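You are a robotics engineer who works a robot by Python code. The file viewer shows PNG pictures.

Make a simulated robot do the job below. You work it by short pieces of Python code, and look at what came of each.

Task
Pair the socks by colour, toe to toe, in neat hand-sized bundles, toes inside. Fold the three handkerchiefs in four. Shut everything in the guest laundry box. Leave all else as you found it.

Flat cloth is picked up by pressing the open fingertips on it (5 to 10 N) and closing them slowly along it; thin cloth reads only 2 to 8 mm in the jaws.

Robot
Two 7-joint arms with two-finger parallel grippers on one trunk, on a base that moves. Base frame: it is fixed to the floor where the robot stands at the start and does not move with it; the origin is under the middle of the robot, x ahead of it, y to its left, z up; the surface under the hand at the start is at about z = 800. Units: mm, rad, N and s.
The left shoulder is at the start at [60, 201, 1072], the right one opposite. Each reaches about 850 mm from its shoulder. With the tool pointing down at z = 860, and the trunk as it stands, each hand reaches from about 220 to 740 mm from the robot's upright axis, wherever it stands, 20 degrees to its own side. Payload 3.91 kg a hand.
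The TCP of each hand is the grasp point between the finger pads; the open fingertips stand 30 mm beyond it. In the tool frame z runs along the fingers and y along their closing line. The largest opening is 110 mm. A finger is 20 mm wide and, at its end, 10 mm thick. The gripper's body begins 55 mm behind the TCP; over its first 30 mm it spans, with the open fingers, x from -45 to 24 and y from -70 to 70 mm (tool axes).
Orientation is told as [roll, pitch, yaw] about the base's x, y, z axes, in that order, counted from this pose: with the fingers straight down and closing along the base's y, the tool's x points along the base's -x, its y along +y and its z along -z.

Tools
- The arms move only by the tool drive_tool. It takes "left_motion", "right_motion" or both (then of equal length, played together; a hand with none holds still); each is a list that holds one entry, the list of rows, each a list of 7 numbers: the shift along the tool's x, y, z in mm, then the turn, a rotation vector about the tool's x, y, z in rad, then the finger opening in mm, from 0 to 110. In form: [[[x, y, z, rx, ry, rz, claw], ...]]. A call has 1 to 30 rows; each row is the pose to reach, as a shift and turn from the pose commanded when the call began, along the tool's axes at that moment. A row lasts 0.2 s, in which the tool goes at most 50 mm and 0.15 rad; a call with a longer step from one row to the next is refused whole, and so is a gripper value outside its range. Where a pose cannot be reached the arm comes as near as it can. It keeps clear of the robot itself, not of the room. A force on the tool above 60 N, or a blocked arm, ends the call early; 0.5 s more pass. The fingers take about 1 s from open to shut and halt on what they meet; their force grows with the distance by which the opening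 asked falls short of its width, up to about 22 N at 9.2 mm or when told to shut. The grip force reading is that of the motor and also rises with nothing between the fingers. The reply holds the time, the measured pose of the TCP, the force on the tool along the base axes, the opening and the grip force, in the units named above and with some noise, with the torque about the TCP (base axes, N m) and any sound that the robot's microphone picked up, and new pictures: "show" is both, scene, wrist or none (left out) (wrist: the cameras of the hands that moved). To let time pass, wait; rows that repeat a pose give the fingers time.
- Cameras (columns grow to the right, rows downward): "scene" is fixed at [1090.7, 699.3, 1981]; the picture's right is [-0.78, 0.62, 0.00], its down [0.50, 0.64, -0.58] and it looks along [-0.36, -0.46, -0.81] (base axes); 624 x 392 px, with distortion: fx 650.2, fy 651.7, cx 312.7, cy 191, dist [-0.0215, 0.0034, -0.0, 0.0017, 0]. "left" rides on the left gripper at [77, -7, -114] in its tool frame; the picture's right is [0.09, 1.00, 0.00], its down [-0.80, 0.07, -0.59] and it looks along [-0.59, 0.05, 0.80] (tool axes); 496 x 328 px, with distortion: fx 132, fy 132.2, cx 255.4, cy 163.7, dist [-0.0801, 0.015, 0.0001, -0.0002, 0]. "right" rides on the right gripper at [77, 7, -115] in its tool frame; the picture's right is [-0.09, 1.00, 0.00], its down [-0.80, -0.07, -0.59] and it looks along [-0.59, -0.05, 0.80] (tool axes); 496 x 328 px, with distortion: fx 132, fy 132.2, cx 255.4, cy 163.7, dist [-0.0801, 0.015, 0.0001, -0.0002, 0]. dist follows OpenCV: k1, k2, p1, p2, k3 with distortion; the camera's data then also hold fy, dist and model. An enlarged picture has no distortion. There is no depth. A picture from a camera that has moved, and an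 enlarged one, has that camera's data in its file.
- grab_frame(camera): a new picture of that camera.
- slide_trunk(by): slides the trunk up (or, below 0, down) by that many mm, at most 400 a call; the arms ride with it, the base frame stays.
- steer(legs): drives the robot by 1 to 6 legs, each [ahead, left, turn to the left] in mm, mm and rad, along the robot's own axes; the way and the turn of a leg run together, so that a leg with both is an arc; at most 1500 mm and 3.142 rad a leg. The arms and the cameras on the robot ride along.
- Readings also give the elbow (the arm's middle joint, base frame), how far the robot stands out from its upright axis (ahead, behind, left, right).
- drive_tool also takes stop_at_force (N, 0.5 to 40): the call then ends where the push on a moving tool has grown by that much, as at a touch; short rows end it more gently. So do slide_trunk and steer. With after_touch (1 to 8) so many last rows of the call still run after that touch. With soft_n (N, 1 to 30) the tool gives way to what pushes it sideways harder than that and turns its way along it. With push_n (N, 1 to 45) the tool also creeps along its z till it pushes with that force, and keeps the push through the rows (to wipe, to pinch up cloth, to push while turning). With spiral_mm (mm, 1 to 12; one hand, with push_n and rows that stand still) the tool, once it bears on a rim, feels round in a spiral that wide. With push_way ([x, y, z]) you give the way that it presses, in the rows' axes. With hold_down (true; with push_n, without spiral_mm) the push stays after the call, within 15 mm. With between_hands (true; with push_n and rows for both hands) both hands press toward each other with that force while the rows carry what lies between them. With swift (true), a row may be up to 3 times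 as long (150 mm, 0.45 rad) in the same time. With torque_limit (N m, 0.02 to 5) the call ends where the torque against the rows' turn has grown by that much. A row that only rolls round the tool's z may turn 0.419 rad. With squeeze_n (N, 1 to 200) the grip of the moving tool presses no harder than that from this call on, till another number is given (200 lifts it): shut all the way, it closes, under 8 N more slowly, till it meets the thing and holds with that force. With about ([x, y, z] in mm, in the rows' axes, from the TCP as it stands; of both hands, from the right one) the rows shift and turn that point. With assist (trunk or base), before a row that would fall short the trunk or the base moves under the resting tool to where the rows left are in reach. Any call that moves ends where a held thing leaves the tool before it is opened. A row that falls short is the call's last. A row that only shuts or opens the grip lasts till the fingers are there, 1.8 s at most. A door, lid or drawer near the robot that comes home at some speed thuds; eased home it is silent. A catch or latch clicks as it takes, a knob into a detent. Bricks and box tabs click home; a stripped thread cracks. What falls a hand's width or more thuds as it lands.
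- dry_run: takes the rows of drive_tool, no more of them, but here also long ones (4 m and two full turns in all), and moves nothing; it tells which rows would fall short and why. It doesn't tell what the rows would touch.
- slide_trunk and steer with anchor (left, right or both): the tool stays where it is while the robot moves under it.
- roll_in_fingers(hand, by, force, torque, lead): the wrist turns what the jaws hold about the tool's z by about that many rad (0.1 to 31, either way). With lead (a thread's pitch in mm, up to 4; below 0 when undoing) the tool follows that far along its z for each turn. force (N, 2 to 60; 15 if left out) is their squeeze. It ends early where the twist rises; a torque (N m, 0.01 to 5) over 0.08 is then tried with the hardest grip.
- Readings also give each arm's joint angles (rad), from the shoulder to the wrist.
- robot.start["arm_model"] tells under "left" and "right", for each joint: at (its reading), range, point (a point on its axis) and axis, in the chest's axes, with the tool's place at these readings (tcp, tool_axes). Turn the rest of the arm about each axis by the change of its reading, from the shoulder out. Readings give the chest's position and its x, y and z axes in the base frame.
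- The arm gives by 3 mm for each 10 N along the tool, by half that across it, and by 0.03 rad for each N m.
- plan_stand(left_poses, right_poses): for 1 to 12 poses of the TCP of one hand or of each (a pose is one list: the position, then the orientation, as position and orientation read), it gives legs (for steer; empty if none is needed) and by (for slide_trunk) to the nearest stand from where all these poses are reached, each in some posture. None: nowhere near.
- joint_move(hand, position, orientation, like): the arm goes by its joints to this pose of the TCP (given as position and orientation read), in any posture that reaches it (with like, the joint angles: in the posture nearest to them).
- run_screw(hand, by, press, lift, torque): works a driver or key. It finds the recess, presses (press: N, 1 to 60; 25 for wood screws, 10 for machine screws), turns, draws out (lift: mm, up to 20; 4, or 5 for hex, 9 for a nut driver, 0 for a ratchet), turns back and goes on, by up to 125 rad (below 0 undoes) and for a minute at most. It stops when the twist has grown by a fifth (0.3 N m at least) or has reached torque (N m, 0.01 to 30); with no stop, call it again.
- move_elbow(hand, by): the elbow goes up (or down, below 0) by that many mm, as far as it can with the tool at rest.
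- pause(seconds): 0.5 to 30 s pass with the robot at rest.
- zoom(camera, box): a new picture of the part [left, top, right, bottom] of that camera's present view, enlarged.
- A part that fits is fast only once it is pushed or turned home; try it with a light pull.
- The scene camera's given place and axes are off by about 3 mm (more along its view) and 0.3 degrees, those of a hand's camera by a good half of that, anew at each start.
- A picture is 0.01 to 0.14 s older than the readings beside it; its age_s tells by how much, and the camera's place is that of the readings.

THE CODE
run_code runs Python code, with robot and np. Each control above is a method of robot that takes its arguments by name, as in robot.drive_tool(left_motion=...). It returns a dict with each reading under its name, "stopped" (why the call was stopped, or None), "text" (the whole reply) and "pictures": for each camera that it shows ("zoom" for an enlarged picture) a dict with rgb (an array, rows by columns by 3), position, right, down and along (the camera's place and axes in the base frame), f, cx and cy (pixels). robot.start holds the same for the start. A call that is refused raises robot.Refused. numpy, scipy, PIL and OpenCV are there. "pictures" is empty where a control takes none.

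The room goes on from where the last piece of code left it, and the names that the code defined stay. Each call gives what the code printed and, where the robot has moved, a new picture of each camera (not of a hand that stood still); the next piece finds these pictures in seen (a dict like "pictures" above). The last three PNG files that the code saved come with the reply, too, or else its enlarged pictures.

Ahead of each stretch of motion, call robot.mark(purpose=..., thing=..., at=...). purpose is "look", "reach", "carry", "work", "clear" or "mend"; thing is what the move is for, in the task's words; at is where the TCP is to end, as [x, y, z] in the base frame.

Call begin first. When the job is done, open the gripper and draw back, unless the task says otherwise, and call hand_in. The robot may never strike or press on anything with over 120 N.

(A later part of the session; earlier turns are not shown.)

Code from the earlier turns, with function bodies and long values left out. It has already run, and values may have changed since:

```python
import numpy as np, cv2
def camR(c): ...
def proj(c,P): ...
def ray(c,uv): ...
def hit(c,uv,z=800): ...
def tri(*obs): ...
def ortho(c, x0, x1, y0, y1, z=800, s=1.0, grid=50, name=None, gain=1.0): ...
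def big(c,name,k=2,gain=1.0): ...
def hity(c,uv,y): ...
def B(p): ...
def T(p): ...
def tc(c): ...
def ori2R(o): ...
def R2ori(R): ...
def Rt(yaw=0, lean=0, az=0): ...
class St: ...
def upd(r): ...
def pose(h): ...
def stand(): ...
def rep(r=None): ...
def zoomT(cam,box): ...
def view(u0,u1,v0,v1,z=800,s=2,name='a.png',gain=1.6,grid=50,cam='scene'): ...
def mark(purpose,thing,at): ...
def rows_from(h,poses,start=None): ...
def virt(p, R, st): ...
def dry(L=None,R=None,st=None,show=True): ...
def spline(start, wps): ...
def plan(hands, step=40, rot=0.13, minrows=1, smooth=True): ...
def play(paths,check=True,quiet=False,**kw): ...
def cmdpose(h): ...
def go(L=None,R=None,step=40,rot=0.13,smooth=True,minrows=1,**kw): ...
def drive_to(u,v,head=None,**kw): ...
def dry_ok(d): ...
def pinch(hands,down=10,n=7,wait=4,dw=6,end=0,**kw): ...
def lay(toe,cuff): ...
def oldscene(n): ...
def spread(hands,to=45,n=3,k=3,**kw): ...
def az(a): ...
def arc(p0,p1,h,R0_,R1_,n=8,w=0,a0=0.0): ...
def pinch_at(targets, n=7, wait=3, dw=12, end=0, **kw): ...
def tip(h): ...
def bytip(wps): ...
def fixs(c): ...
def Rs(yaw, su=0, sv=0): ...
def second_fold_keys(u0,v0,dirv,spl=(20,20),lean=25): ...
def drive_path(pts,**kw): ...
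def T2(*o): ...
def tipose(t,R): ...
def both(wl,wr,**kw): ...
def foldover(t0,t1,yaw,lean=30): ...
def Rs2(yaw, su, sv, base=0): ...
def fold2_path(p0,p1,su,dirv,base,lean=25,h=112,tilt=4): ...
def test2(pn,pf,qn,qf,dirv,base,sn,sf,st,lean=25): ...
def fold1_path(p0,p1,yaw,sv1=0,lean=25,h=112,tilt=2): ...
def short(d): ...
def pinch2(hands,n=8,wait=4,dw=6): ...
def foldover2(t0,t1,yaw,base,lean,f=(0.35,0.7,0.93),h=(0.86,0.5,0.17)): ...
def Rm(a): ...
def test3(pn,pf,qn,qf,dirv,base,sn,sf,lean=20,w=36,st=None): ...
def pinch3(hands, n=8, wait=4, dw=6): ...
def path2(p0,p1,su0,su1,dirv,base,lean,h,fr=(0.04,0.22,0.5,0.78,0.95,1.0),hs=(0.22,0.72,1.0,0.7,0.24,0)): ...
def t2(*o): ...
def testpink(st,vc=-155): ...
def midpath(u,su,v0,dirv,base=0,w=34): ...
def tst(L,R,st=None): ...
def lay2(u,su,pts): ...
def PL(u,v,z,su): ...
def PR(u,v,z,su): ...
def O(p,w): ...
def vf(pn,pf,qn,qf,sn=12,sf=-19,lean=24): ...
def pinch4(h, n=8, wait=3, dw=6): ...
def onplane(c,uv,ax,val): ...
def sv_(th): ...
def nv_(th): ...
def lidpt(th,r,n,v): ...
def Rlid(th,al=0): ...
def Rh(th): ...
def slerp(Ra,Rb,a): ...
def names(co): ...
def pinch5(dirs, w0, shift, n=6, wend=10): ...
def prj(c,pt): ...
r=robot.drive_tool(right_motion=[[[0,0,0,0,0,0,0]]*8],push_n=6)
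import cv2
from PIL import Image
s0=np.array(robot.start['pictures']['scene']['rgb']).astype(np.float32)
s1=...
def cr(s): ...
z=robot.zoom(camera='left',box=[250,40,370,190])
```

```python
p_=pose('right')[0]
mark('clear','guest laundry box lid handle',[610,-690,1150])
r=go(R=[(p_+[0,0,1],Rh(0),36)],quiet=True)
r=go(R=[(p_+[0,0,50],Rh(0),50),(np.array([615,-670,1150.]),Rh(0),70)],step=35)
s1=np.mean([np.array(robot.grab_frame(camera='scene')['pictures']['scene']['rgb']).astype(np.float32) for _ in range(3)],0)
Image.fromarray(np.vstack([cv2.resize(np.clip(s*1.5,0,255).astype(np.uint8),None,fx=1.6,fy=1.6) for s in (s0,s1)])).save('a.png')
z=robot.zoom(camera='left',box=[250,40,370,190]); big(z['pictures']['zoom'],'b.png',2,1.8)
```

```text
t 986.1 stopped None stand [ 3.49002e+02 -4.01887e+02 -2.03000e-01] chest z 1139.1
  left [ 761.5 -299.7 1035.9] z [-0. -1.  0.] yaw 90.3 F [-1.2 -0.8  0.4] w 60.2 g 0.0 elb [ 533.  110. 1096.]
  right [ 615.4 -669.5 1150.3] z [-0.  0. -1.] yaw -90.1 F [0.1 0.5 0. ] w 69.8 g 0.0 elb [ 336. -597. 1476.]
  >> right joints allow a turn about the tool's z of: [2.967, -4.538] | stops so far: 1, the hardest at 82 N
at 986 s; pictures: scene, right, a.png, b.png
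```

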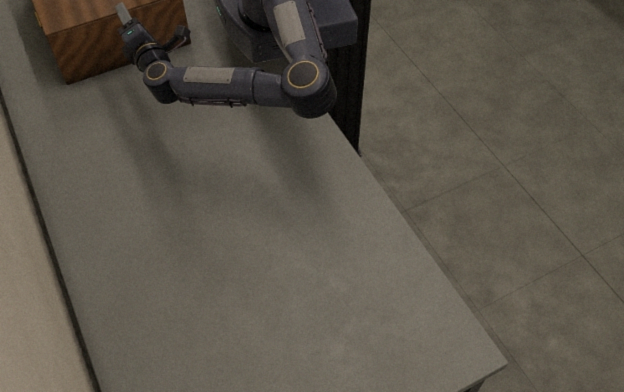

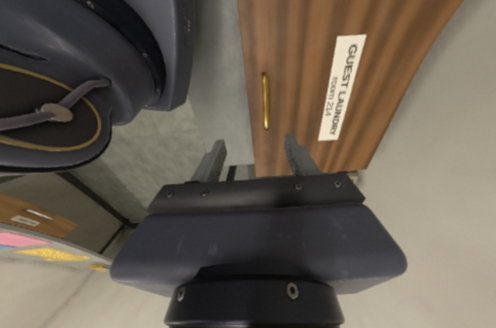

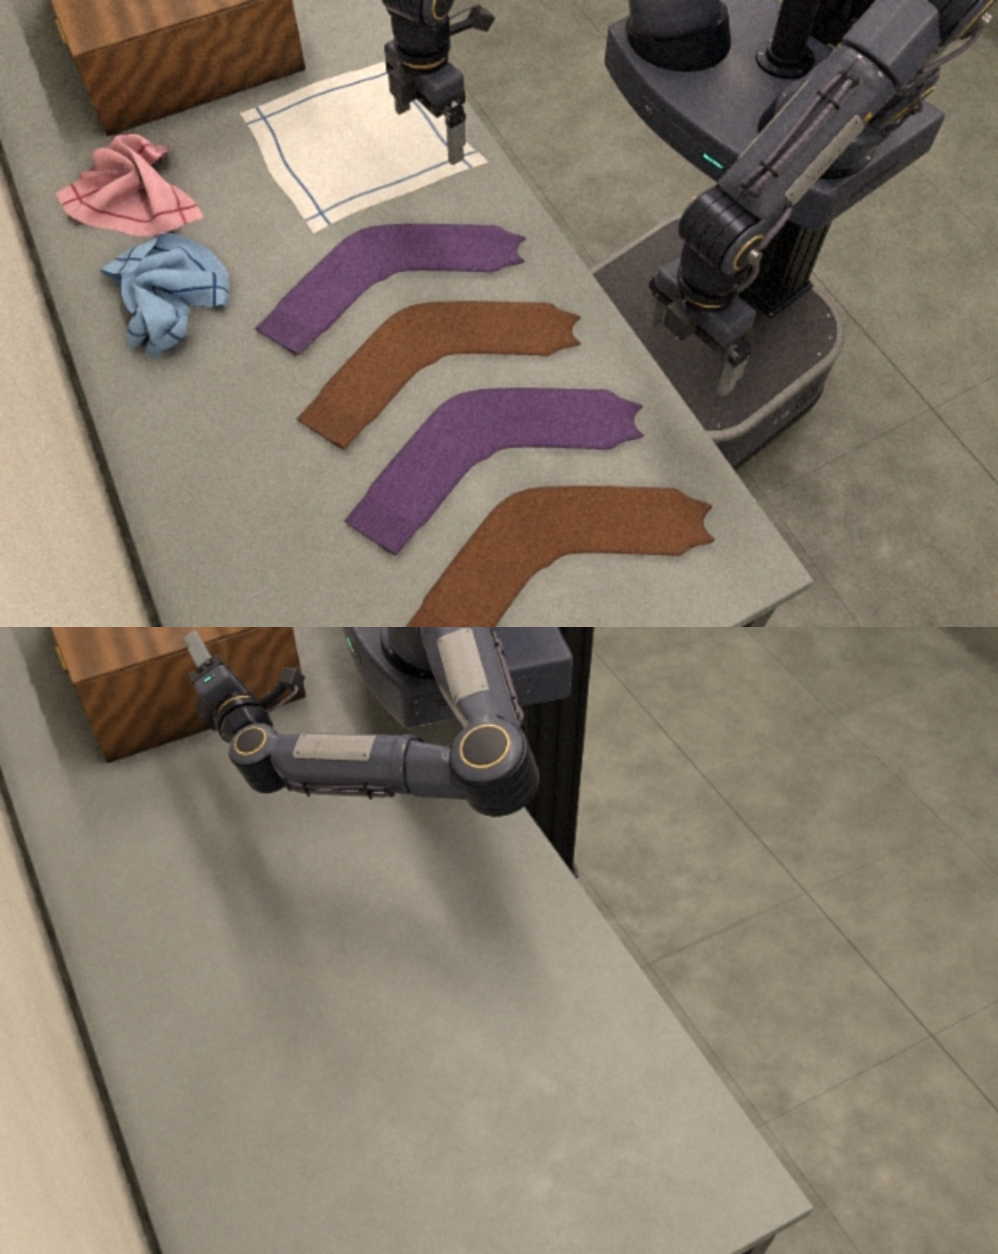

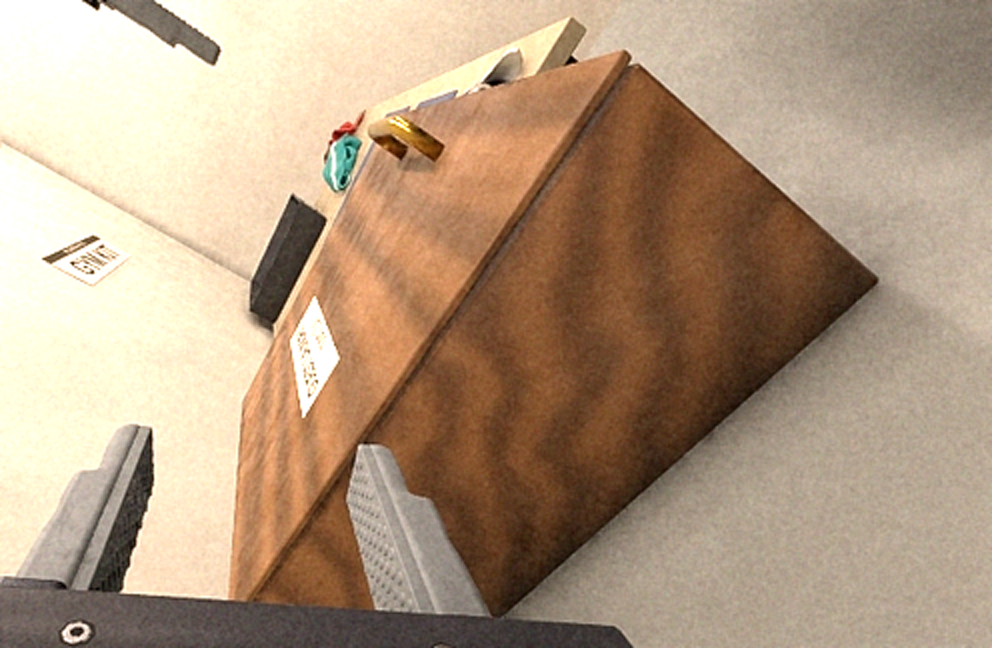

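Request:
hand_in()

```text
Handed in.
```

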